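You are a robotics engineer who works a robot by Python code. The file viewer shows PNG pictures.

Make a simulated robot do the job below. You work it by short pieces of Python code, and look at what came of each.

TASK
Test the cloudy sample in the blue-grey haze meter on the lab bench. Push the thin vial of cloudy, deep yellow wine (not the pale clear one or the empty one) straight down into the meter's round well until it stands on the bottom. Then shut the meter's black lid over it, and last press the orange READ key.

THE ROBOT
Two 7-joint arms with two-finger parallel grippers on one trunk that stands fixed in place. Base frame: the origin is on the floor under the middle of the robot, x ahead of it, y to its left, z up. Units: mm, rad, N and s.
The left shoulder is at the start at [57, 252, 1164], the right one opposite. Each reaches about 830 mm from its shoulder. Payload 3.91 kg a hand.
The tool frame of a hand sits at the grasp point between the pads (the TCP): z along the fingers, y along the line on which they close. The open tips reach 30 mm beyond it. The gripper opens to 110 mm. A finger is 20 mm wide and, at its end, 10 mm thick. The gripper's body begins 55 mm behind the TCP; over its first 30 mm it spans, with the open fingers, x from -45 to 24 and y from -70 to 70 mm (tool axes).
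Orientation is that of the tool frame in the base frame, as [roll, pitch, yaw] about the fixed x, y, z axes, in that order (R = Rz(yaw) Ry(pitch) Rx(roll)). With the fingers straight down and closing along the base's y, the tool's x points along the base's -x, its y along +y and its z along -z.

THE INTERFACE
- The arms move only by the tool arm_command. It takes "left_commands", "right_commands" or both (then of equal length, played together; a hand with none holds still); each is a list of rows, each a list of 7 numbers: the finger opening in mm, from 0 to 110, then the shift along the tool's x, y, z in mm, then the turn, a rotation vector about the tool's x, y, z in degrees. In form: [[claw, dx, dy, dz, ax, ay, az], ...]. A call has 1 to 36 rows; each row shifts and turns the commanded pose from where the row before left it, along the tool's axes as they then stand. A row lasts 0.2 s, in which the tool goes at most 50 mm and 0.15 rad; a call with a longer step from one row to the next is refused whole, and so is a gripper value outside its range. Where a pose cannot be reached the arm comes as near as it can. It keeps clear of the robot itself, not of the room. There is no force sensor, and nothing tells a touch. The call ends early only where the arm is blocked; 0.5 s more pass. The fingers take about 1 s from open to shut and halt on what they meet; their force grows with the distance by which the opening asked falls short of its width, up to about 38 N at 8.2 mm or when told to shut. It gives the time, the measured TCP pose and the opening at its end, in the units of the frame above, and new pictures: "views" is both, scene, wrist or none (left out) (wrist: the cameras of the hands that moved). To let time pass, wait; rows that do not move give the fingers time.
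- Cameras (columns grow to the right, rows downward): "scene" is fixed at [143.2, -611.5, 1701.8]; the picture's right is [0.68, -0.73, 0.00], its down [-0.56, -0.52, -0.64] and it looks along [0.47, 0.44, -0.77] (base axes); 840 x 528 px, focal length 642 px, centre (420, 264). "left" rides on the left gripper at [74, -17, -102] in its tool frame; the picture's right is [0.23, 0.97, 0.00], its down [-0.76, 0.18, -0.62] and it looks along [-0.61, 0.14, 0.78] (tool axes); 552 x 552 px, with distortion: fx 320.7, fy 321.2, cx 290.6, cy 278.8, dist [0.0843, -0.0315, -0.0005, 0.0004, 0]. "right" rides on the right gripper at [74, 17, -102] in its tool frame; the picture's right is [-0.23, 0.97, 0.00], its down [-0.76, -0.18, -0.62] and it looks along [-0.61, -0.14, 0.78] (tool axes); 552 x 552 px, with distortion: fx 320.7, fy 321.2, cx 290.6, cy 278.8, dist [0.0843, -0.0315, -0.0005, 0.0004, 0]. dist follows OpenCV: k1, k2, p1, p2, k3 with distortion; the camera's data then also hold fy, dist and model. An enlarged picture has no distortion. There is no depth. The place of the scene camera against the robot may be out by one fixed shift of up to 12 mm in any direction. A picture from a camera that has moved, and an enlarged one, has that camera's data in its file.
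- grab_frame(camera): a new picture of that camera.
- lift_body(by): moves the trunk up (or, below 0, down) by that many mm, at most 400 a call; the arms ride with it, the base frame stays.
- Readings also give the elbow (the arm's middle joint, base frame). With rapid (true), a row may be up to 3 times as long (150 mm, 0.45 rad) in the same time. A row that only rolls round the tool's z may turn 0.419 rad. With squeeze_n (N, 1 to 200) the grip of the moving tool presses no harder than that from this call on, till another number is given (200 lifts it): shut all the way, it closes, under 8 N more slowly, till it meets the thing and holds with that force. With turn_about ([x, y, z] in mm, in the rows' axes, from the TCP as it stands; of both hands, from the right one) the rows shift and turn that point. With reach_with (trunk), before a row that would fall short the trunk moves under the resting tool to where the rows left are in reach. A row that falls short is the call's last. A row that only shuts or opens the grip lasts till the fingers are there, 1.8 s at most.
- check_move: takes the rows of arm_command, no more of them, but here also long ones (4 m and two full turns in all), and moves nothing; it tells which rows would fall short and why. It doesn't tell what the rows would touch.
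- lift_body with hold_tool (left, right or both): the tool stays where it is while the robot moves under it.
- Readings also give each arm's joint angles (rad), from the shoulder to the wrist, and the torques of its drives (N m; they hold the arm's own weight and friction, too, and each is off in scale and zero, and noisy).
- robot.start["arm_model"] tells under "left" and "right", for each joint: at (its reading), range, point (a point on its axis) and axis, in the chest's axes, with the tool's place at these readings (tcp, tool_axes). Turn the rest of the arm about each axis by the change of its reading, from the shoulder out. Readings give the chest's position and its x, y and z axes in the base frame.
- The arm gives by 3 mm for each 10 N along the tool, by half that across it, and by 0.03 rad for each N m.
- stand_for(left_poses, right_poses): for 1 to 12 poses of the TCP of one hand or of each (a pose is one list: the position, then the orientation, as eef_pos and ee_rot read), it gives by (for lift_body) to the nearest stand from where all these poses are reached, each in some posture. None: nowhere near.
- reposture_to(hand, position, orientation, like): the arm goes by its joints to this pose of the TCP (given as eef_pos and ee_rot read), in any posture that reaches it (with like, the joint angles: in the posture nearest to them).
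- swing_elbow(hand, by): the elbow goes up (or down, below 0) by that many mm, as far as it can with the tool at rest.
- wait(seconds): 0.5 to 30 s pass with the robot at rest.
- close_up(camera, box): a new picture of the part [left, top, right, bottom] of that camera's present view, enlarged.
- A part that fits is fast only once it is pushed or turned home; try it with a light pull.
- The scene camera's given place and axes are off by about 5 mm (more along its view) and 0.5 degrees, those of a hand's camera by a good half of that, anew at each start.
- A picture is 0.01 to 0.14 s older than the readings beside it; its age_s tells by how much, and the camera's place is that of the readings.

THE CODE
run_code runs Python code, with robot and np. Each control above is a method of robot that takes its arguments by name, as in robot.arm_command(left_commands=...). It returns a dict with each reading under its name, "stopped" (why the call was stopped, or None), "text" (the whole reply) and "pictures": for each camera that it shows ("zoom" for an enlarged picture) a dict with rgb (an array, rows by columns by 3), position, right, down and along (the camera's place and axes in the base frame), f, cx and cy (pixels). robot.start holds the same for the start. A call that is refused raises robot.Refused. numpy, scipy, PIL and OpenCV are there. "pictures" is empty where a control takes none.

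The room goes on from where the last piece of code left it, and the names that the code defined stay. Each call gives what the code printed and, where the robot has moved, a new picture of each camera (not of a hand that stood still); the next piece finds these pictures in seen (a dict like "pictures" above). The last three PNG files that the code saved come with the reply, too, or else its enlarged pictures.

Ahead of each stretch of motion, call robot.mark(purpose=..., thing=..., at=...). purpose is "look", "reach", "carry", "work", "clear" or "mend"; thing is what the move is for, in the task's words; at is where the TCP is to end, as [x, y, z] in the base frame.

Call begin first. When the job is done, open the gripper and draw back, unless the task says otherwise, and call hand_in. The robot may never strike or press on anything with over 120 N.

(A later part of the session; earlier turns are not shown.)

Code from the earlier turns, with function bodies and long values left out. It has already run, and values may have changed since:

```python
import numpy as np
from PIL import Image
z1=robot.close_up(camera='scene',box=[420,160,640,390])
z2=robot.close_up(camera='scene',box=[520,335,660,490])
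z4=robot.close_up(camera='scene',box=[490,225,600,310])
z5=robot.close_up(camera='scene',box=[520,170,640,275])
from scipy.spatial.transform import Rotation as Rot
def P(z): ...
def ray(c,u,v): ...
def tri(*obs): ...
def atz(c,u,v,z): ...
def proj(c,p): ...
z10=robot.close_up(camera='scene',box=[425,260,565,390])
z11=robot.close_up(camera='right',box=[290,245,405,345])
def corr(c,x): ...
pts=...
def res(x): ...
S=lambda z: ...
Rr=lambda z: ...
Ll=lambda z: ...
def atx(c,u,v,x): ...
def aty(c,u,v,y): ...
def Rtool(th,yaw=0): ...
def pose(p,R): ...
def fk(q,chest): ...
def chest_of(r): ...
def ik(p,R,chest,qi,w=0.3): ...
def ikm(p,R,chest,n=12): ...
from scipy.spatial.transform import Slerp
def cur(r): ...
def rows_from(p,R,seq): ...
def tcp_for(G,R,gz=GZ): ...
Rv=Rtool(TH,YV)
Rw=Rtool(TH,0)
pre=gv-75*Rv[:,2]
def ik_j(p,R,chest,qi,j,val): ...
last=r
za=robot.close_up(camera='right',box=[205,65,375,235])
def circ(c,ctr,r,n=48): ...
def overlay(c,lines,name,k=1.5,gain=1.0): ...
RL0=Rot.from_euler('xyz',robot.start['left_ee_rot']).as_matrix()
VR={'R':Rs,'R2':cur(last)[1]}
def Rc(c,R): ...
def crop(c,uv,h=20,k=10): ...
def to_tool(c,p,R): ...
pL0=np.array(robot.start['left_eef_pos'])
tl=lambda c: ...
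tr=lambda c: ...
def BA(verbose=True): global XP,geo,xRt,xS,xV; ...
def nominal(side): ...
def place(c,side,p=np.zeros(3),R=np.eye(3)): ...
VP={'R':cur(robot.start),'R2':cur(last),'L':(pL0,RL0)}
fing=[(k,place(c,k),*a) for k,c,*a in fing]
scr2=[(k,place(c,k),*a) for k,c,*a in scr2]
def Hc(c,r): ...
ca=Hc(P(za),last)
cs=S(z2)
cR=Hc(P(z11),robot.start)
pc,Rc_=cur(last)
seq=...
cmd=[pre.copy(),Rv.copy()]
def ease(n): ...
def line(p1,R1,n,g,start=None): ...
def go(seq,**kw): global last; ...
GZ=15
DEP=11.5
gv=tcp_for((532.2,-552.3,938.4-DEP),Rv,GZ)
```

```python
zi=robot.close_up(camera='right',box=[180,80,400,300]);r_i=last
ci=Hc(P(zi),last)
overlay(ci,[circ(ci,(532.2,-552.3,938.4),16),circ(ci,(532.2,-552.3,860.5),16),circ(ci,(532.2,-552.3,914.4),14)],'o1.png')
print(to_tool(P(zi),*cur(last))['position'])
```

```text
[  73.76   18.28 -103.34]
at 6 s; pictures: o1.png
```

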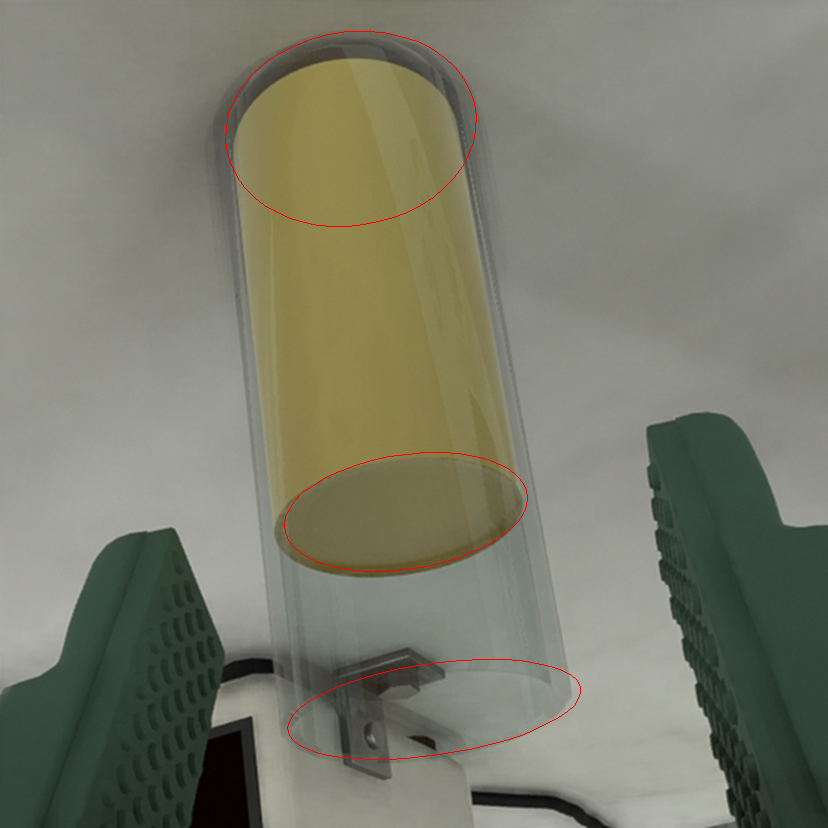

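```python
r=go([(cmd[0],cmd[1],0)],squeeze_n=15);r_grasp=r
```

```text
stopped None t 7.3 pos [ 525.  -550.4  938.5] err [ 1.11 -0.33 -0.69] rot err [ 0.18  0.   -0.1 ] open 31.0
  q [1.08, 1.422, -0.752, 1.751, -2.061, 0.993, -2.478] tau [12.11, 9.44, 10.98, 1.87, -0.26, -0.44, 0.04]
at 7 s; pictures: scene, right
```

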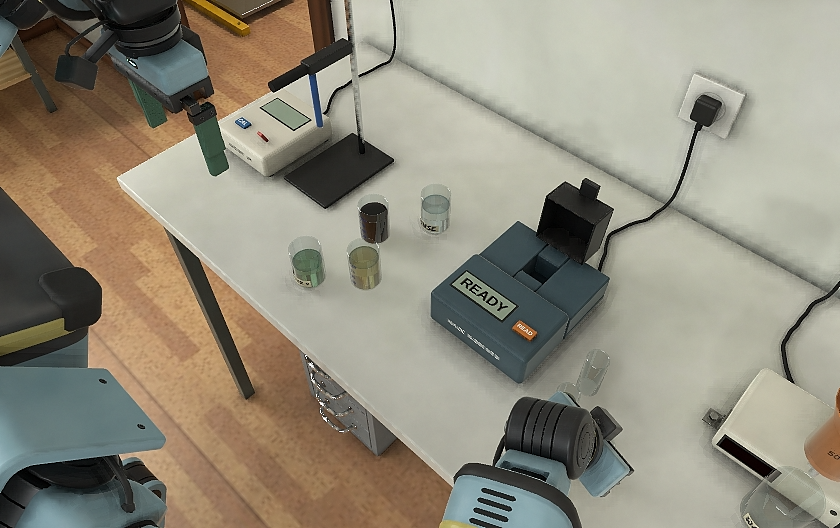

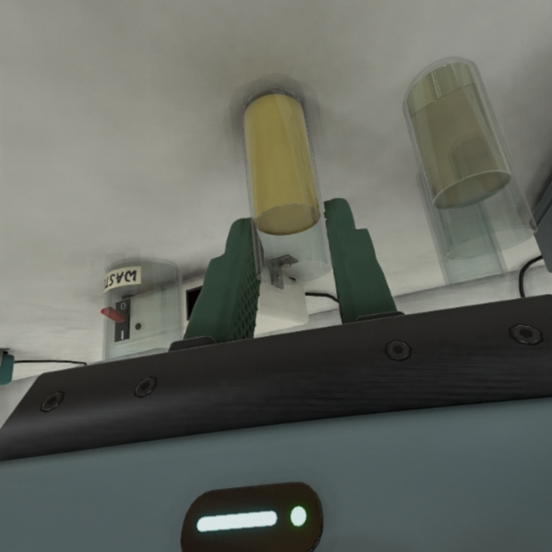

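```python
from scipy.interpolate import BSpline
def curve(ctrl,R1,n,g,rot_span=(0,1),start=None):
    p0,R0=start if start is not None else cmd
    C=np.array([p0]+[np.array(c,float) for c in ctrl]);k=min(3,len(C)-1)
    t=np.r_[np.zeros(k),np.linspace(0,1,len(C)-k+1),np.ones(k)]
    D=BSpline(t,C,k)(np.linspace(0,1,400));L=np.r_[0,np.cumsum(np.linalg.norm(np.diff(D,axis=0),axis=1))];L/=L[-1]
    sl=Slerp([0,1],Rot.from_matrix([R0,R1]));out=[]
    for i,s in enumerate(ease(n)):
        p=np.array([np.interp(s,L,D[:,j]) for j in range(3)])
        u=float(np.clip((s-rot_span[0])/(rot_span[1]-rot_span[0]),0,1))
        out.append((p,sl(u).as_matrix(),g(i) if callable(g) else g))
    return out
pg,Rg=cur(r_grasp)
vb_tool=Rg.T@(np.array([532.2,-552.3,860.5])-pg);vb_tool[1]=0;print(vb_tool)
def tcp_b(b,R): return np.array(b,float)-R@vb_tool
hov=tcp_b((726,-318.5,932),Rw)
c0=cmd[0]
seq=curve([c0+[0,0,60],c0+[0,0,128],(c0+hov)/2*[1,1,0]+[0,0,c0[2]+128],[hov[0],hov[1],c0[2]+122],hov+[0,0,20],hov],Rw,20,0,(0.15,0.9))
for p,R,g in seq: print((p+R@vb_tool).round())
ck=robot.check_move(right_commands=rows_from(*cmd,seq+[(hov-[0,0,60],Rw,0)]));print(ck['text'])
if 'every row' in ck['text']:
    robot.mark(purpose='carry',thing='thin vial of cloudy, deep yellow wine',at=[float(v) for v in hov-[0,0,57]])
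    r=go(seq)
```

```text
[38.58  0.   68.2 ]
[ 531. -552.  864.]
[ 531. -552.  873.]
[ 531. -552.  887.]
[ 532. -552.  906.]
[ 533. -550.  928.]
[ 537. -545.  953.]
[ 549. -531.  974.]
[ 567. -509.  984.]
[ 587. -485.  988.]
[ 608. -460.  989.]
[ 629. -435.  988.]
[ 649. -411.  987.]
[ 669. -387.  986.]
[ 687. -366.  984.]
[ 703. -346.  979.]
[ 716. -330.  972.]
[ 724. -321.  958.]
[ 726. -319.  944.]
[ 726. -319.  935.]
[ 726. -318.  932.]
every row is in reach
stopped None t 11.6 pos [ 719.3 -318.4 1009.1] err [ 0.81  0.1  -0.89] rot err [-0.22 -0.18 -0.06] open 31.2
  q [1.634, 0.609, -0.878, 1.244, -2.292, 1.346, -2.704] tau [23.14, 1.46, 9.15, 4.5, -0.04, -0.59, -0.04]
at 12 s; pictures: scene, right
```

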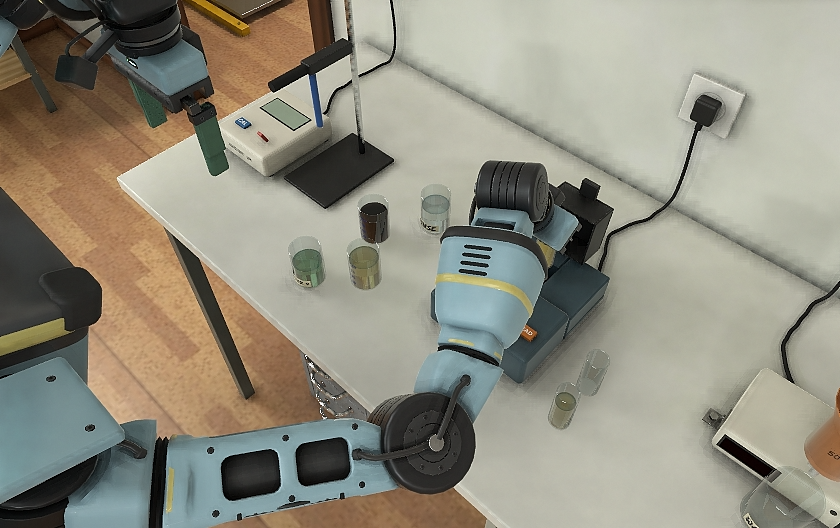

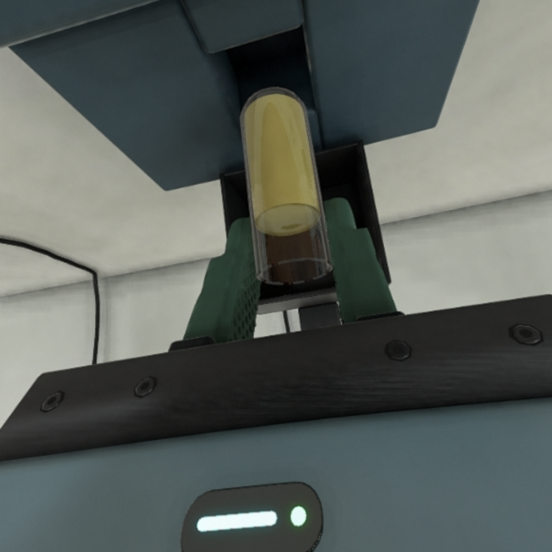

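```python
r_h=last
zj=robot.close_up(camera='right',box=[180,0,360,180])
zk=robot.close_up(camera='right',box=[150,120,450,345])
zl=robot.close_up(camera='right',box=[0,0,552,300])
cj=Hc(P(zj),r_h);ph,Rh=cur(r_h);vb=ph+Rh@vb_tool;print(vb)
well=[(748.7,-298.2,913.5),(748.0,-338.3,913.5),(703,-338.8,913.5),(703,-298.7,913.5),(748.7,-298.2,913.5)]
overlay(cj,[circ(cj,vb,16),[tuple(proj(cj,p)) for p in well]],'o1.png',gain=2.0)
overlay(P(zk),[],'o2.png',gain=2.0)
overlay(P(zj),[],'o3.png',gain=2.5)
```

```text
[ 727.06 -318.7   931.13]
at 12 s; pictures: o1.png, o2.png, o3.png
```

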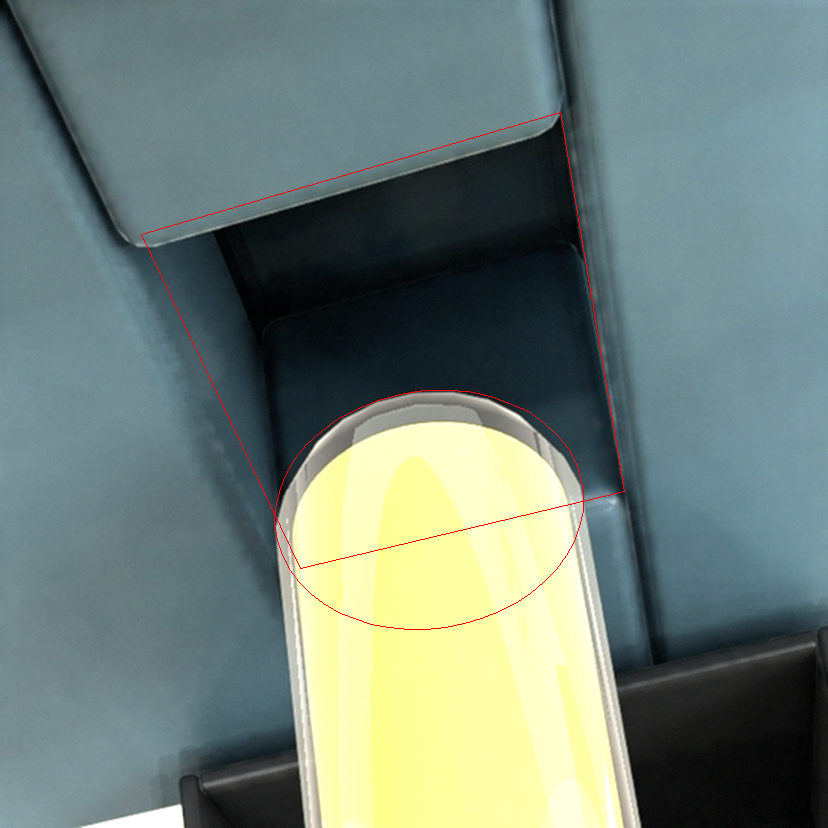

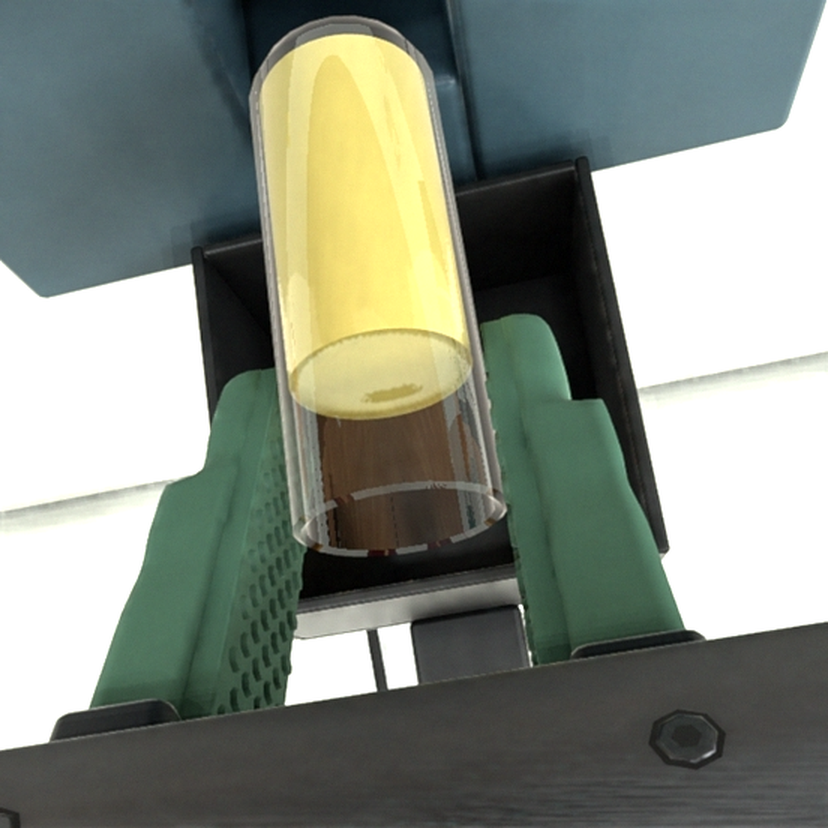

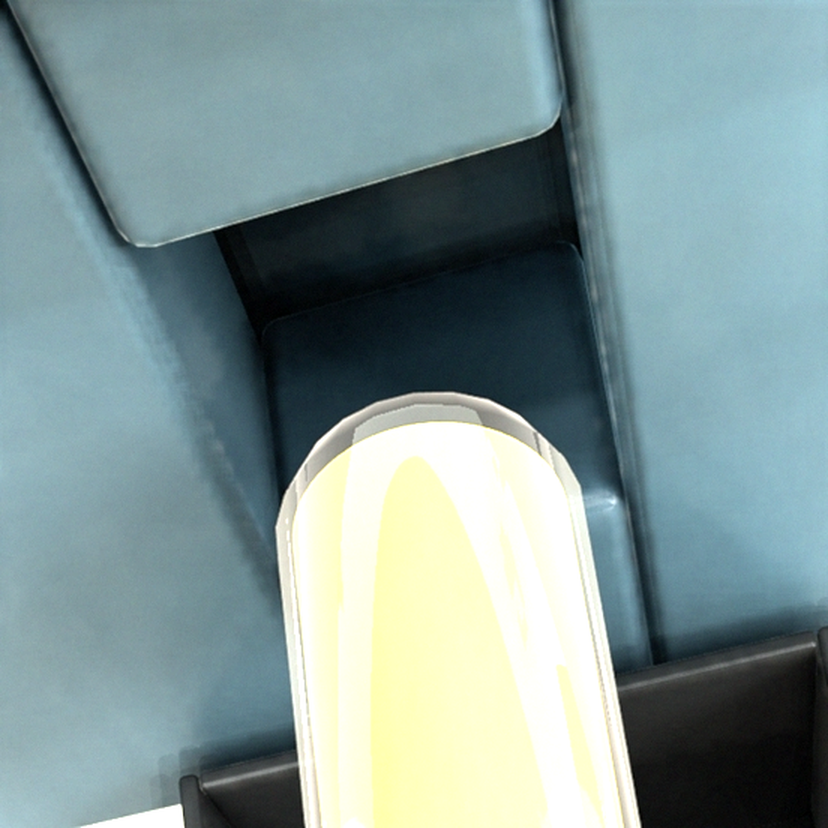

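```python
VR['R3']=Rh;pj=place(P(zj),'R',ph,Rh);pk=place(P(zk),'R',ph,Rh)
k=1.5
pts['wNR']=[('S',P(z4),402,368),('R3',pj,133/k,245/k)]
pts['wNL']=[('S',P(z4),274,283),('R3',pj,555/k,126/k)]
pts['wFL']=[('S',P(z4),383,183),('R3',pj,613/k,502/k)]
pts['wfloor']=[('S',P(z4),360,277),('R3',pj,578/k,242/k)]
pts['hingeL']=[('S',P(z5),201,334),('R3',pk,583/k,158/k)]
pts['hingeR']=[('S',P(z5),429,477),('R3',pk,197/k,249/k)]
pts['lidFL']=[('S',P(z5),252,129),('R3',pk,664/k,550/k)]
pts['deckBL']=[('S',P(z1),392,140),('R3',pk,786/k,125/k)]
pts['deckBR']=[('S',P(z1),603,270),('R3',pk,46/k,296/k)]
pts['tabL']=[('S',P(z5),415,111),('R3',pk,520/k,606/k)]
pts['tabR']=[('S',P(z5),491,154),('R3',pk,412/k,623/k)]
BA()
cj=corr(pj,xV['R3'])
for zz in (872,875,878): print(zz,atz(cj,578/k,242/k,zz),atz(cj,261/k,324/k,zz))
```

```text
cost 12.483325151863227 max res 1.3343876561491097 175 213 geo [  0.11   9.62  55.15  30.06  23.43 -62.79  45.57  24.96]
S [-9.79 -5.28 -5.12] [-0.2   0.35  0.24] sd [2.55 3.03 2.43] [0.17 0.17 0.13]
Rtool [-0.6  -0.13  1.55] [ 0.26 -0.38  0.1 ] sd [0.63 0.3  1.05] [0.08 0.13 0.08]
Ltool [-0.1  -0.92 -1.94] [-0.06  0.01  0.19] sd [0.62 0.35 1.08] [0.09 0.11 0.1 ]
key [ 603.17 -377.48  938.27] [1.45 0.57 1.54]
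dFR [ 592.81 -345.14  933.54] [1.38 0.54 1.49]
dFL [ 592.63 -243.72  933.53] [1.44 0.71 1.51]
dBR [ 633.18 -344.87  933.53] [1.47 0.61 1.5 ]
U [ 562.97 -364.89  897.24] [1.4  0.57 1.62]
H [ 562.81 -273.94  897.29] [1.45 0.69 1.67]
pFR [679.94 229.2  912.94] [3.67 3.69 4.7 ]
pBR [726.22 229.35 912.97] [3.98 3.7  4.7 ]
rod [764.46 133.06 864.16] [3.64 2.69 4.32]
yl [ 532.97 -552.55  914.04] [1.43 0.73 1.33]
pl [ 563.44 -479.81  913.52] [1.59 0.6  1.4 ]
hTL [ 667.65 -658.04  911.19] [1.66 1.05 1.36]
hBL [ 667.62 -658.02  879.07] [1.66 1.06 1.47]
hTR [ 667.64 -734.35  911.17] [1.7  1.32 1.36]
hBR [ 667.62 -734.37  879.1 ] [1.71 1.33 1.47]
bolt [ 712.99 -636.74  866.81] [2.01 1.09 1.71]
yt [ 532.94 -552.45  937.9 ] [1.42 0.72 1.21]
wNR [ 701.52 -339.23  916.31] [1.4  0.5  1.33]
wNL [ 701.7  -299.55  916.41] [1.68 0.51 1.79]
wFL [ 746.94 -299.89  916.2 ] [1.83 0.55 1.58]
wfloor [ 748.21 -298.44  875.2 ] [2.06 0.61 2.1 ]
hingeL [ 771.91 -275.33  920.88] [2.23 0.78 1.89]
hingeR [ 771.75 -363.33  921.23] [1.7  0.63 1.37]
lidFL [ 778.23 -275.21 1007.87] [1.59 0.63 1.06]
deckBL [ 780.92 -230.45  917.9 ] [4.02 1.72 3.16]
deckBR [ 783.72 -407.95  915.96] [1.94 0.92 1.53]
tabL [ 820.83 -305.53 1005.74] [1.66 0.65 1.11]
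tabR [ 821.3  -332.71 1005.47] [1.63 0.64 1.1 ]
872 [ 750.75 -298.43  872.  ] [ 749.9  -340.75  872.  ]
875 [ 748.21 -298.48  875.  ] [ 747.38 -340.08  875.  ]
878 [ 745.68 -298.53  878.  ] [ 744.86 -339.41  878.  ]
at 12 s; pictures: none, as the robot has not moved
```

```python
c0=cmd[0].copy();d=np.array([-2.3,-0.7,0])
end=c0+d+[0,0,-56.3]
zs=[-1.5,-5,-11,-19,-28,-36,-43,-48,-51.5,-54,-55.5,-56.3]
seq=[(c0+d*min(1,(i+1)/2)+[0,0,z],Rw,0) for i,z in enumerate(zs)]
robot.mark(purpose='work',thing="thin vial of cloudy wine into the meter's well",at=[float(v) for v in end])
r=go(seq);r_in=r
zm=robot.close_up(camera='right',box=[150,120,450,345])
zn=robot.close_up(camera='right',box=[180,0,360,180])
overlay(P(zm),[],'o1.png',gain=2.0);overlay(P(zn),[],'o2.png',gain=2.0)
```

```text
stopped None t 14.3 pos [ 715.5 -319.3  956.3] err [-0.69 -0.1   2.61] rot err [-0.21 -0.29  0.05] open 31.2
  q [1.55, 0.616, -0.906, 1.243, -2.321, 1.246, -2.683] tau [18.79, 1.57, 6.11, 3.69, 0.3, -0.29, 0.07]
at 14 s; pictures: scene, right, o1.png, o2.png
```

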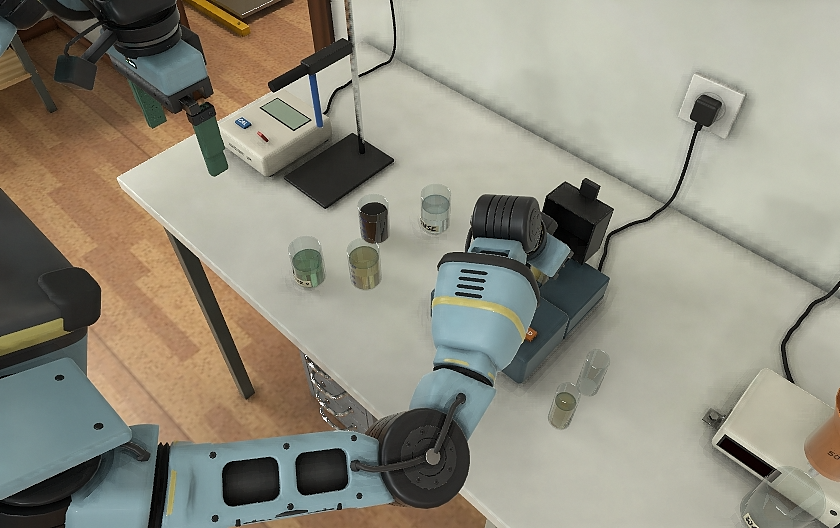

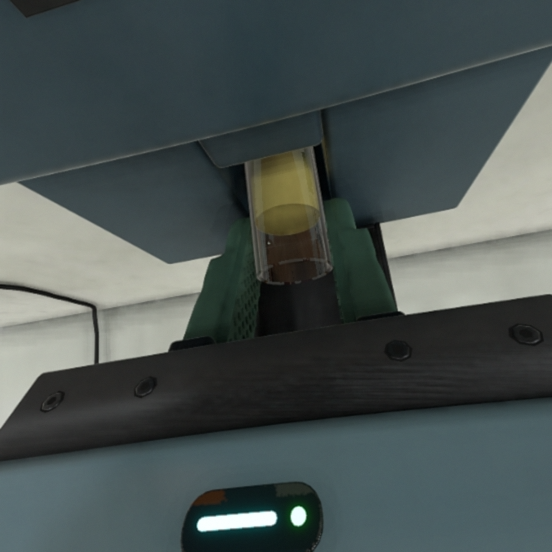

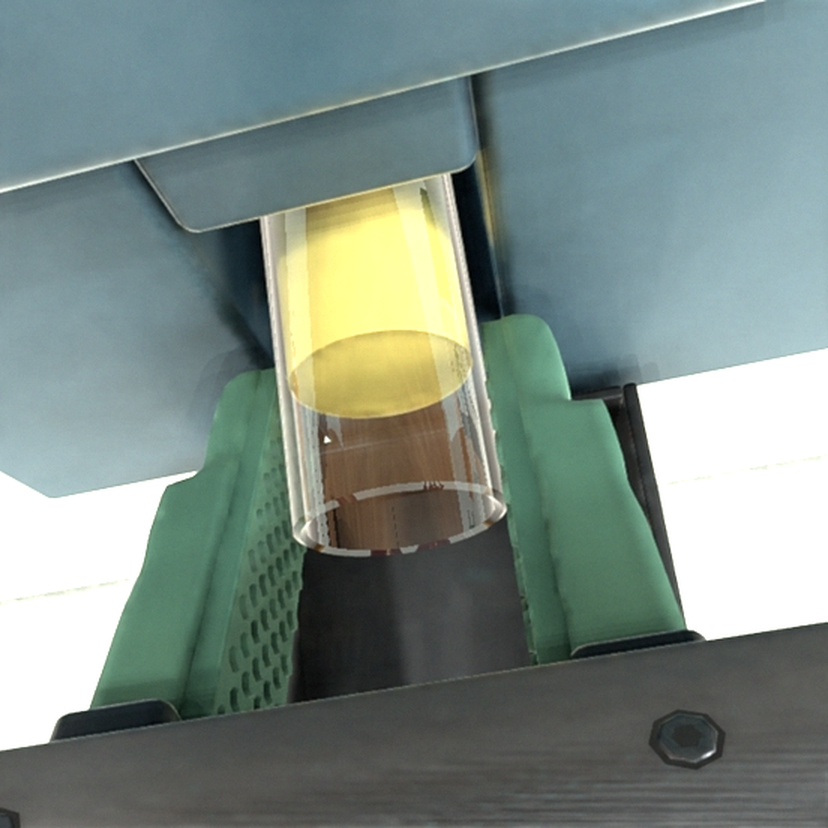

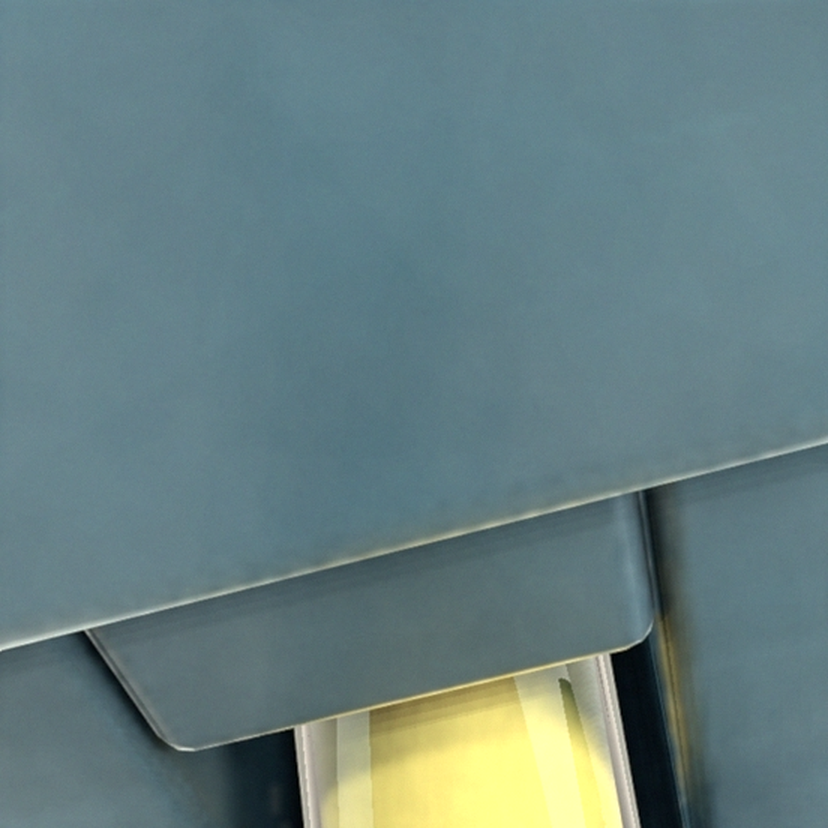

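```python
pi_,Ri=cur(r_in);VR['R4']=Ri;pm=place(P(zm),'R',pi_,Ri);pn=place(P(zn),'R',pi_,Ri)
pts['deckBR'].append(('R4',pm,52/k,497/k));pts['hingeL'].append(('R4',pm,631/k,385/k))
pts['wNR'].append(('R4',pn,176/k,749/k));pts['wNL'].append(('R4',pn,646/k,640/k))
BA(False)
for n in ('key','wNR','wNL','wFL','wfloor','hingeL','hingeR','lidFL','deckBL','deckBR','tabL','tabR'):print(n,XP[n])
yc=(XP['hingeL'][1]+XP['hingeR'][1])/2;print('yc',yc,'vial foot',pi_+Ri@vb_tool)
print('R side',[aty(S(z5),u,v,yc-44.5) for u,v in((431,477),(499,276),(591,198),(516,400))])
print('L side',[aty(S(z5),u,v,yc+44.5) for u,v in((200,334),(251,129),(344,58))])
w=13.6
print('tab R',[aty(S(z5),u,v,yc-w) for u,v in((491,154),(510,95),(524,81),(504,143))],'tab L',[aty(S(z5),u,v,yc+w) for u,v in((415,111),(433,53),(447,39))])
print('key corners',[atz(S(z10),u,v,XP['key'][2]) for u,v in((521,245),(593,291),(562,322),(490,276))])
```

```text
key [ 602.9  -377.6   937.87]
wNR [ 700.64 -339.72  916.51]
wNL [ 701.17 -299.97  916.21]
wFL [ 745.97 -300.37  916.42]
wfloor [ 747.1  -298.95  875.57]
hingeL [ 770.52 -275.79  921.55]
hingeR [ 770.76 -363.73  921.4 ]
lidFL [ 777.45 -275.69 1007.82]
deckBL [ 780.02 -231.05  917.94]
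deckBR [ 782.24 -408.31  916.55]
tabL [ 819.98 -305.98 1005.63]
tabR [ 820.43 -333.13 1005.37]
yc -319.7609448886499 vial foot [ 723.41 -319.58  878.35]
R side [array([ 771.07, -364.26,  921.42]), array([ 776.27, -364.26, 1008.77]), array([ 828.12, -364.26, 1002.37]), array([ 820.75, -364.26,  916.01])]
L side [array([ 771.66, -275.26,  919.82]), array([ 777.21, -275.26, 1008.1 ]), array([ 827.34, -275.26, 1003.01])]
tab R [array([ 820.13, -333.36, 1005.71]), array([ 821.49, -333.36, 1029.27]), array([ 828.72, -333.36, 1029.93]), array([ 827.41, -333.36, 1005.1 ])] tab L [array([ 819.75, -306.16, 1005.96]), array([ 821.72, -306.16, 1028.67]), array([ 828.87, -306.16, 1029.51])]
key corners [array([ 610.66, -362.81,  937.87]), array([ 612.35, -392.86,  937.87]), array([ 594.78, -392.69,  937.87]), array([ 592.88, -362.91,  937.87])]
at 14 s; pictures: none, as the robot has not moved
```

```python
Rt=Rtool(50);T=np.array([825.3,-319.7,1022.]);TZ=23
pt=T-TZ*Rt[:,2]+[-0.6,0,0.6];print(pt)
c0=cmd[0].copy()
up=[(c0+[0,0,2.5],Rw,50)]
seq=curve([c0+[0,0,50],c0+[2,0,105],pt-62*Rt[:,2]+[0,0,2],pt-25*Rt[:,2],pt],Rt,13,50,(0.25,0.85),start=(up[0][0],Rw))
for p,R,g in seq: print(p.round(),'tip low',(p+R@[10,0,30]).round(),'tip front',(p+R@[-10,0,30]).round())
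ck=robot.check_move(right_commands=rows_from(*cmd,up+seq));print(ck['text'])
if 'every row' in ck['text']:
    robot.mark(purpose='clear',thing='thin vial of cloudy, deep yellow wine',at=[float(v) for v in c0])
    r=go([(c0,Rw,50)],views='wrist')
```

```text
[ 807.08 -319.7  1037.38]
[ 716. -319.  959.] tip low [ 725. -319.  929.] tip front [ 742. -319.  941.]
[ 716. -319.  969.] tip low [ 725. -319.  938.] tip front [ 742. -319.  950.]
[ 716. -319.  983.] tip low [ 725. -319.  952.] tip front [ 742. -319.  964.]
[ 717. -319. 1000.] tip low [ 726. -319.  970.] tip front [ 742. -319.  981.]
[ 718. -319. 1021.] tip low [ 728. -319.  991.] tip front [ 744. -319. 1003.]
[ 722. -319. 1042.] tip low [ 734. -319. 1013.] tip front [ 749. -319. 1026.]
[ 733. -319. 1062.] tip low [ 746. -319. 1033.] tip front [ 761. -319. 1046.]
[ 753. -320. 1070.] tip low [ 767. -320. 1042.] tip front [ 781. -320. 1056.]
[ 772. -320. 1064.] tip low [ 788. -320. 1037.] tip front [ 801. -320. 1052.]
[ 787. -320. 1054.] tip low [ 803. -320. 1027.] tip front [ 816. -320. 1043.]
[ 798. -320. 1045.] tip low [ 814. -320. 1018.] tip front [ 827. -320. 1034.]
[ 805. -320. 1040.] tip low [ 821. -320. 1013.] tip front [ 834. -320. 1028.]
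[ 807. -320. 1037.] tip low [ 824. -320. 1010.] tip front [ 836. -320. 1026.]
every row is in reach
stopped None t 14.9 pos [ 715.6 -318.   952.4] err [-0.59  1.2  -1.29] rot err [-0.02  0.16 -0.05] open 50.3
  q [1.546, 0.616, -0.904, 1.237, -2.314, 1.243, -2.684] tau [22.23, 2.77, 9.05, 5.26, -0.12, -0.53, 0.04]
at 15 s; pictures: scene, right
```

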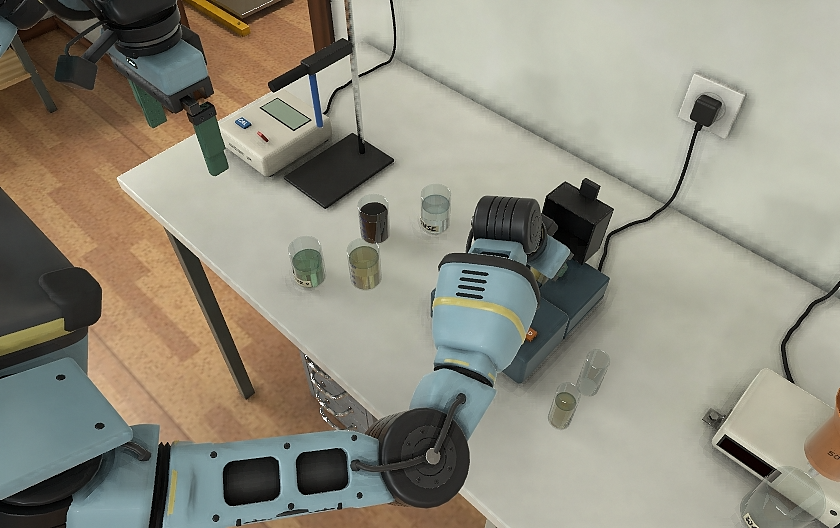

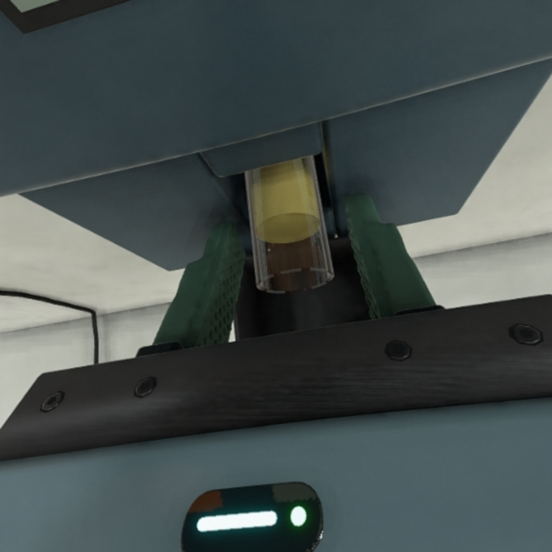

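```python
seq=curve([c0+[0,0,50],c0+[2,0,105],pt-62*Rt[:,2]+[0,0,2],pt-25*Rt[:,2],pt],Rt,13,50,(0.25,0.85))
robot.mark(purpose='reach',thing="meter's black lid",at=[float(v) for v in pt])
r=go(seq);r_t=r
zo=robot.close_up(camera='right',box=[180,130,400,350])
co=Hc(P(zo),r_t)
tab=[[(820,y,1005.6),(821.6,y,1029.3),(828.8,y,1029.6),(827.4,y,1005.1)] for y in(-333.3,-306.1)]
overlay(co,[[tuple(proj(co,p)) for p in L] for L in tab]+[[tuple(proj(co,p)) for p in ((776.7,-275.3,1008.4),(776.7,-364.3,1008.4))]],'o1.png',gain=2.0)
zp=robot.close_up(camera='scene',box=[520,150,640,275]);Image.fromarray(P(zp)['rgb']).save('o2.png')
```

```text
stopped None t 18.0 pos [ 808.1 -319.6 1037.1] err [ 1.02  0.1  -0.28] rot err [-0.13 -0.02  0.05] open 50.3
  q [1.751, 0.445, -0.923, 0.848, -2.353, 0.965, -2.829] tau [25.35, 0.86, 6.6, 5.12, -0.18, -0.69, 0.02]
at 18 s; pictures: scene, right, o1.png, o2.png
```

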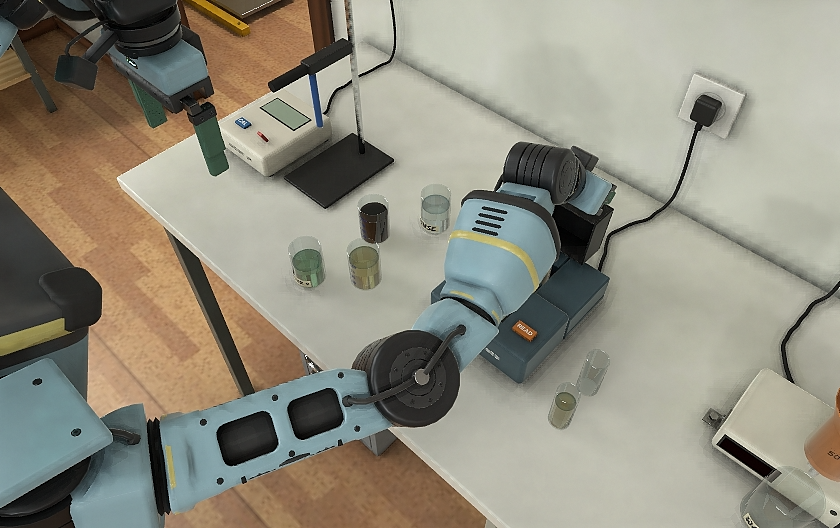

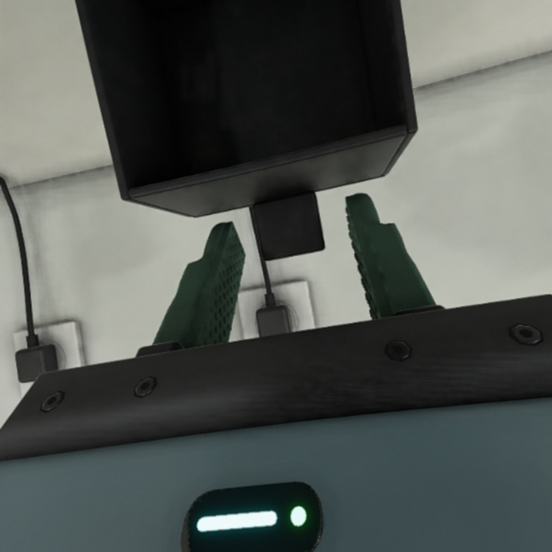

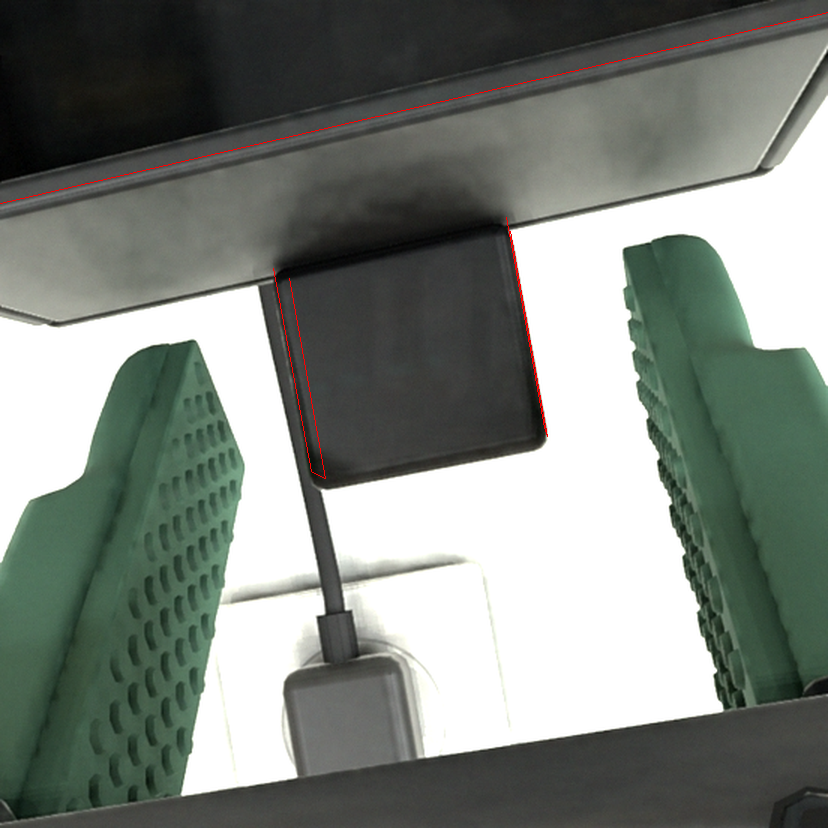

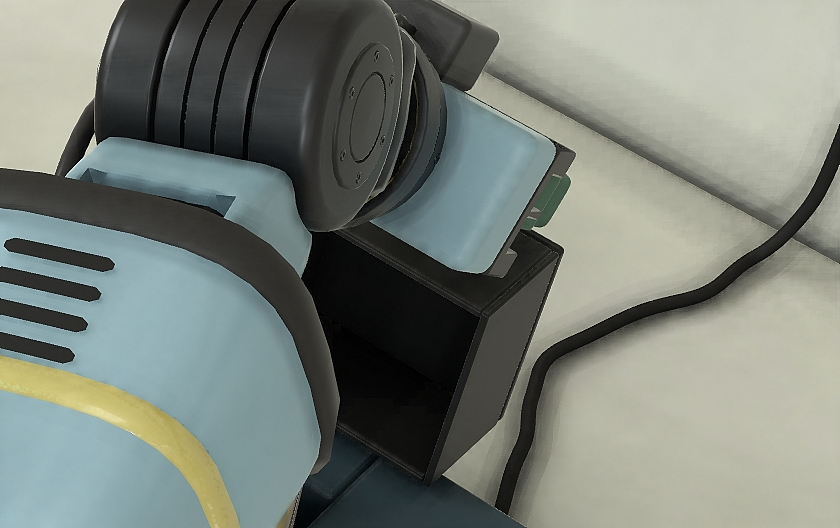

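```python
H=np.array([771.,-319.7,918.5]);c0=cmd[0].copy()
def arc(a): 
    Tn=H+Rot.from_euler('y',-a,degrees=True).apply(T-H);return c0+(Tn-T)
seq=[(arc(95*s),Rt,0) for s in ease(17)]
print([p.round().tolist() for p,_,_ in seq])
ck=robot.check_move(right_commands=rows_from(*cmd,seq));print(ck['text'])
robot.mark(purpose='work',thing="meter's black lid",at=[float(v) for v in seq[-1][0]])
r=go([(c0,Rt,0)],squeeze_n=5)
if 'every row' in ck['text'] and 23<r['right_opening']<30:
    r=go(seq);r_c=r
    zq=robot.close_up(camera='right',box=[130,60,450,345]);overlay(P(zq),[],'o1.png',gain=2.0)
```

```text
[[805.0, -320.0, 1038.0], [800.0, -320.0, 1041.0], [792.0, -320.0, 1044.0], [782.0, -320.0, 1047.0], [769.0, -320.0, 1050.0], [754.0, -320.0, 1051.0], [738.0, -320.0, 1050.0], [721.0, -320.0, 1046.0], [705.0, -320.0, 1041.0], [690.0, -320.0, 1033.0], [677.0, -320.0, 1023.0], [667.0, -320.0, 1013.0], [658.0, -320.0, 1003.0], [652.0, -320.0, 993.0], [648.0, -320.0, 986.0], [646.0, -320.0, 981.0], [645.0, -320.0, 979.0]]
every row is in reach
stopped None t 20.3 pos [ 808.2 -319.7 1037.2] err [ 1.12  0.   -0.18] rot err [-0.13 -0.02  0.05] open 27.6
  q [1.751, 0.445, -0.923, 0.846, -2.353, 0.963, -2.829] tau [25.48, 0.91, 7.23, 5.23, -0.08, -0.69, 0.09]
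stopped None t 24.1 pos [ 643.7 -319.7  976.7] err [-1.24  0.   -2.26] rot err [-0.13 -0.13  0.05] open 27.9
  q [1.388, 0.902, -0.929, 1.778, -2.501, 1.122, -2.342] tau [17.26, 4.35, 10.53, 3.16, -0.57, -0.55, 0.01]
at 24 s; pictures: scene, right, o1.png
```

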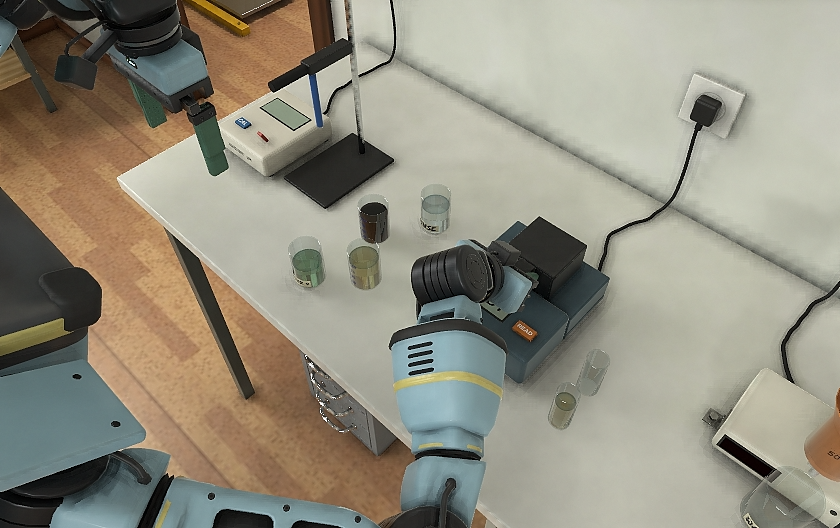

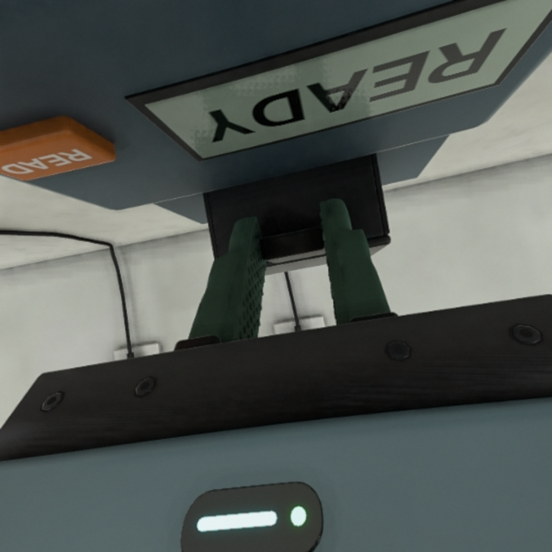

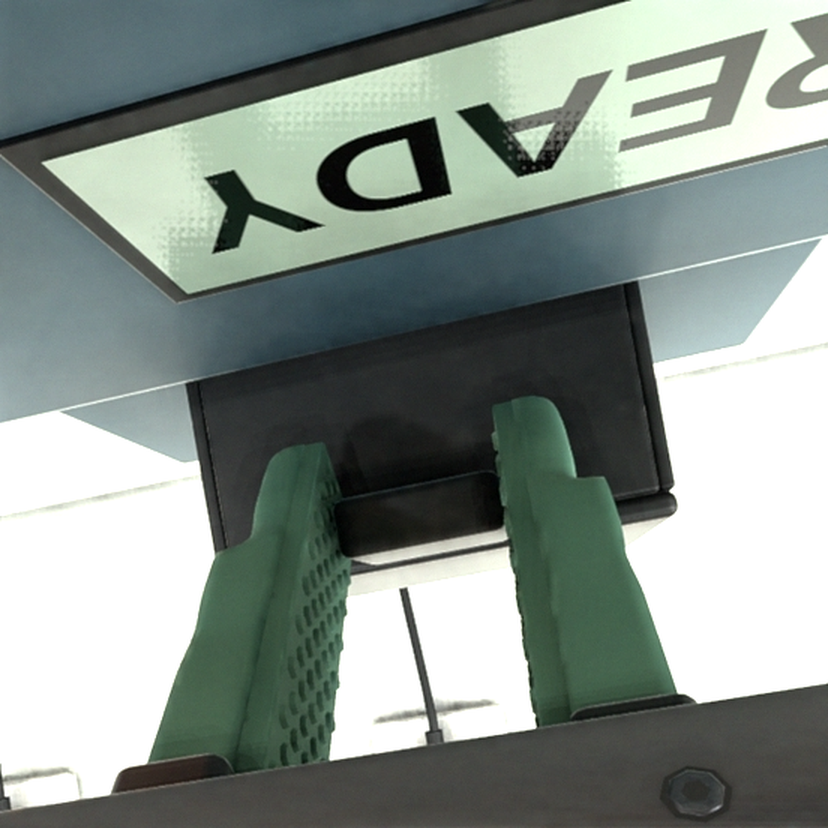

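```python
zr=robot.close_up(camera='scene',box=[495,205,615,315])
c=S(zr);overlay(c,[],'o1.png',gain=1.8)
print({a:b for a,b in P(zr).items() if a in('f','cx','cy')})
```

```text
{'f': 3079.6, 'cx': -228.0, 'cy': 283.2}
at 24 s; pictures: o1.png
```

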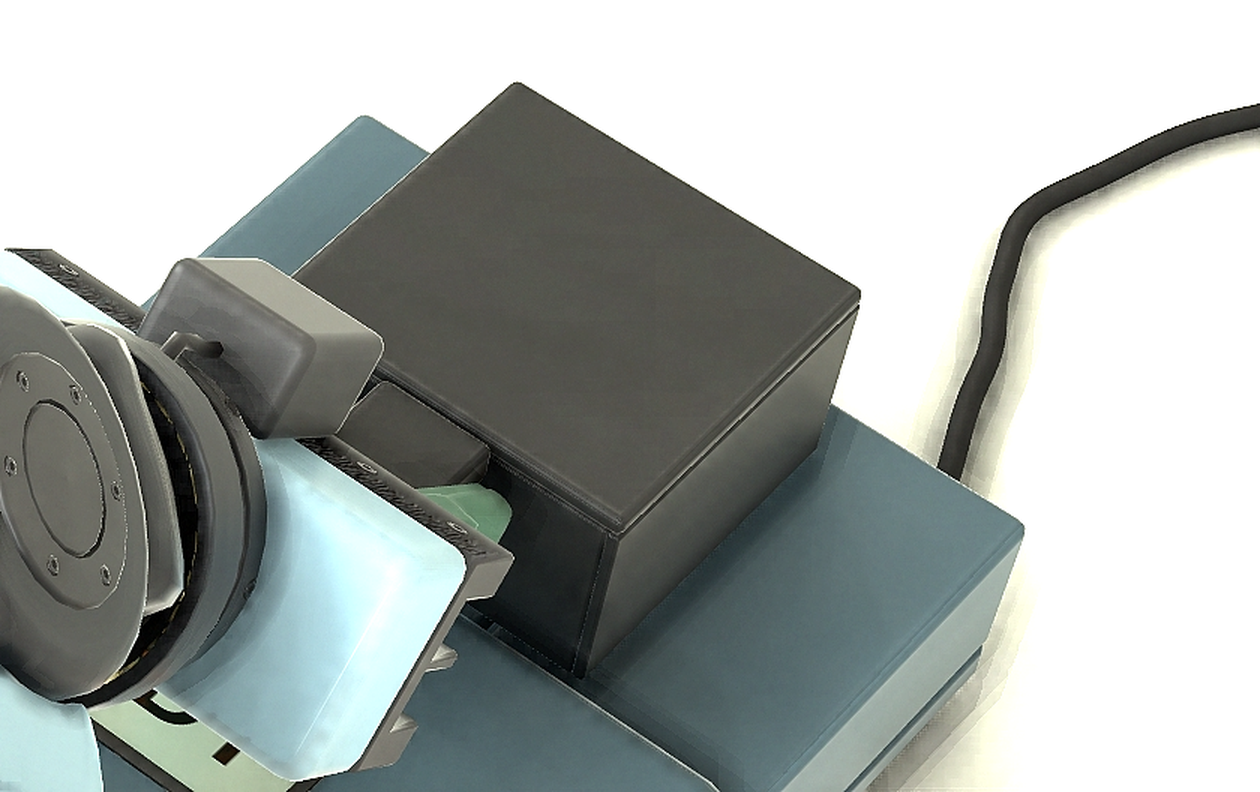

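```python
print('R side',[aty(c,u/k,v/k,yc-44.5) for u,v in((817,450),(583,678),(620,530),(860,294))])
print('deckBR',atz(c,1024/k,526/k,916.5),XP['deckBR'])
pc2,Rc2=cur(r_c);ch=chest_of(r_c)
zs_=robot.close_up(camera='right',box=[0,90,140,230]);cc=Hc(P(zs_),r_c)
kz=XP['key'][2]
K=[(611.5,-362.7,kz),(611.5,-392.7,kz),(593.8,-392.7,kz),(593.8,-362.7,kz),(611.5,-362.7,kz)]
overlay(cc,[[tuple(proj(cc,p)) for p in K]],'o1.png',gain=1.3)
for th in (10,15,20,25,30):
    Rk=Rtool(th);pk_=np.array([602.7,-377.6,938])-Rk@[7,0,30]
    q,e=ik(pk_,Rk,ch,np.array(r_c['right_joint angles']));print(th,pk_,q,round(e,2))
```

```text
R side [array([ 769.4 , -364.26,  916.37]), array([ 682.65, -364.26,  918.78]), array([ 682.25, -364.26,  969.05]), array([ 767.22, -364.26,  969.81])]
deckBR [ 781.98 -408.73  916.5 ] [ 782.24 -408.31  916.55]
10 [ 604.38 -377.6   968.76] [ 1.58  0.81 -0.9   1.39 -2.    1.7  -2.72] 0.0
15 [ 601.7  -377.6   968.79] [ 1.54  0.87 -0.9   1.49 -2.02  1.62 -2.68] 0.0
20 [ 599.02 -377.6   968.58] [ 1.51  0.92 -0.9   1.58 -2.04  1.53 -2.64] 0.0
25 [ 596.37 -377.6   968.15] [ 1.47  0.97 -0.89  1.66 -2.08  1.44 -2.59] 0.0
30 [ 593.76 -377.6   967.48] [ 1.43  1.01 -0.9   1.73 -2.12  1.35 -2.55] 0.0
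at 24 s; pictures: o1.png
```

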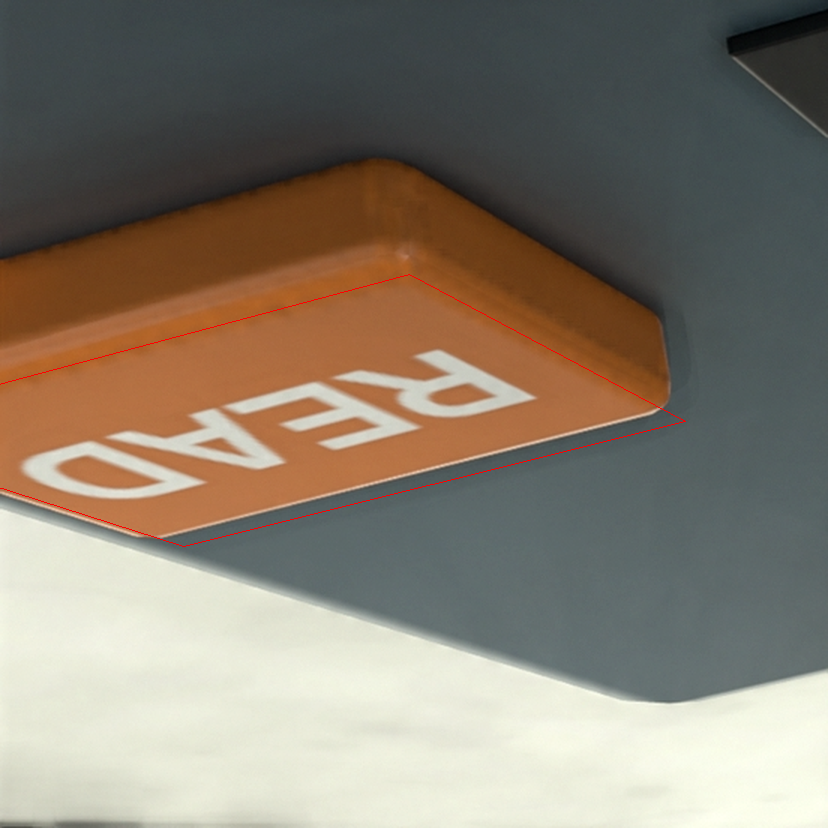

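```python
c0=cmd[0].copy();Rk=Rtool(15)
kp=np.array([602.9,-377.6,968.8]);hk=kp+[0,0,10]
robot.mark(purpose='clear',thing="meter's black lid",at=[float(v) for v in c0-25*Rt[:,2]])
r=go([(c0,Rt,42)],squeeze_n=20,views='none')
seq=curve([c0-25*Rt[:,2],c0-45*Rt[:,2]+[0,-3,0],[603,-372,1012],hk+[0,0,18],hk],Rk,11,lambda i:42 if i<4 else 0,(0.15,0.85))
for p,R,g in seq: print(p.round(),g,'tip low',(p+R@[10,0,30]).round(),'tip front',(p+R@[-10,0,30]).round())
ck=robot.check_move(right_commands=rows_from(*cmd,seq));print(ck['text'])
if 'every row' in ck['text']:
    robot.mark(purpose='reach',thing='orange READ key',at=[float(v) for v in hk])
    r=go(seq);r_k=r
    zt=robot.close_up(camera='right',box=[190,110,390,310]);overlay(P(zt),[],'o1.png',gain=1.5)
    zu=robot.close_up(camera='scene',box=[495,205,615,315]);overlay(P(zu),[],'o2.png',gain=1.8)
```

```text
stopped None t 24.7 pos [ 643.9 -321.6  978. ] err [-1.04 -1.9  -0.96] rot err [-0.13 -0.13 -0.01] open 41.7
  q [1.388, 0.904, -0.929, 1.775, -2.499, 1.121, -2.344] tau [18.38, 3.38, 10.6, 3.16, -0.43, -0.54, 0.01]
[ 643. -320.  981.] 42 tip low [ 659. -320.  954.] tip front [ 672. -320.  969.]
[ 637. -320.  985.] 42 tip low [ 654. -320.  958.] tip front [ 667. -320.  974.]
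[ 629. -320.  992.] 42 tip low [ 645. -320.  965.] tip front [ 658. -320.  980.]
[ 619. -324. 1001.] 42 tip low [ 632. -324.  972.] tip front [ 646. -324.  985.]
[ 611. -335. 1007.] 0 tip low [ 620. -335.  977.] tip front [ 637. -335.  989.]
[ 607. -350. 1009.] 0 tip low [ 613. -350.  978.] tip front [ 630. -350.  988.]
[ 604. -365. 1008.] 0 tip low [ 607. -365.  976.] tip front [ 625. -365.  984.]
[ 603. -375.  999.] 0 tip low [ 602. -375.  968.] tip front [ 621. -375.  974.]
[ 603. -377.  989.] 0 tip low [ 601. -377.  957.] tip front [ 620. -377.  962.]
[ 603. -378.  981.] 0 tip low [ 601. -378.  950.] tip front [ 620. -378.  955.]
[ 603. -378.  979.] 0 tip low [ 601. -378.  947.] tip front [ 620. -378.  952.]
every row is in reach
stopped None t 27.2 pos [ 601.7 -379.4  978.4] err [-1.2 -1.8 -0.4] rot err [-0.2  -0.07  0.27] open 0.2
  q [1.593, 0.881, -0.948, 1.492, -1.981, 1.614, -2.674] tau [19.11, 3.47, 10.28, 3.38, -0.14, -0.37, 0.06]
at 27 s; pictures: scene, right, o1.png, o2.png
```

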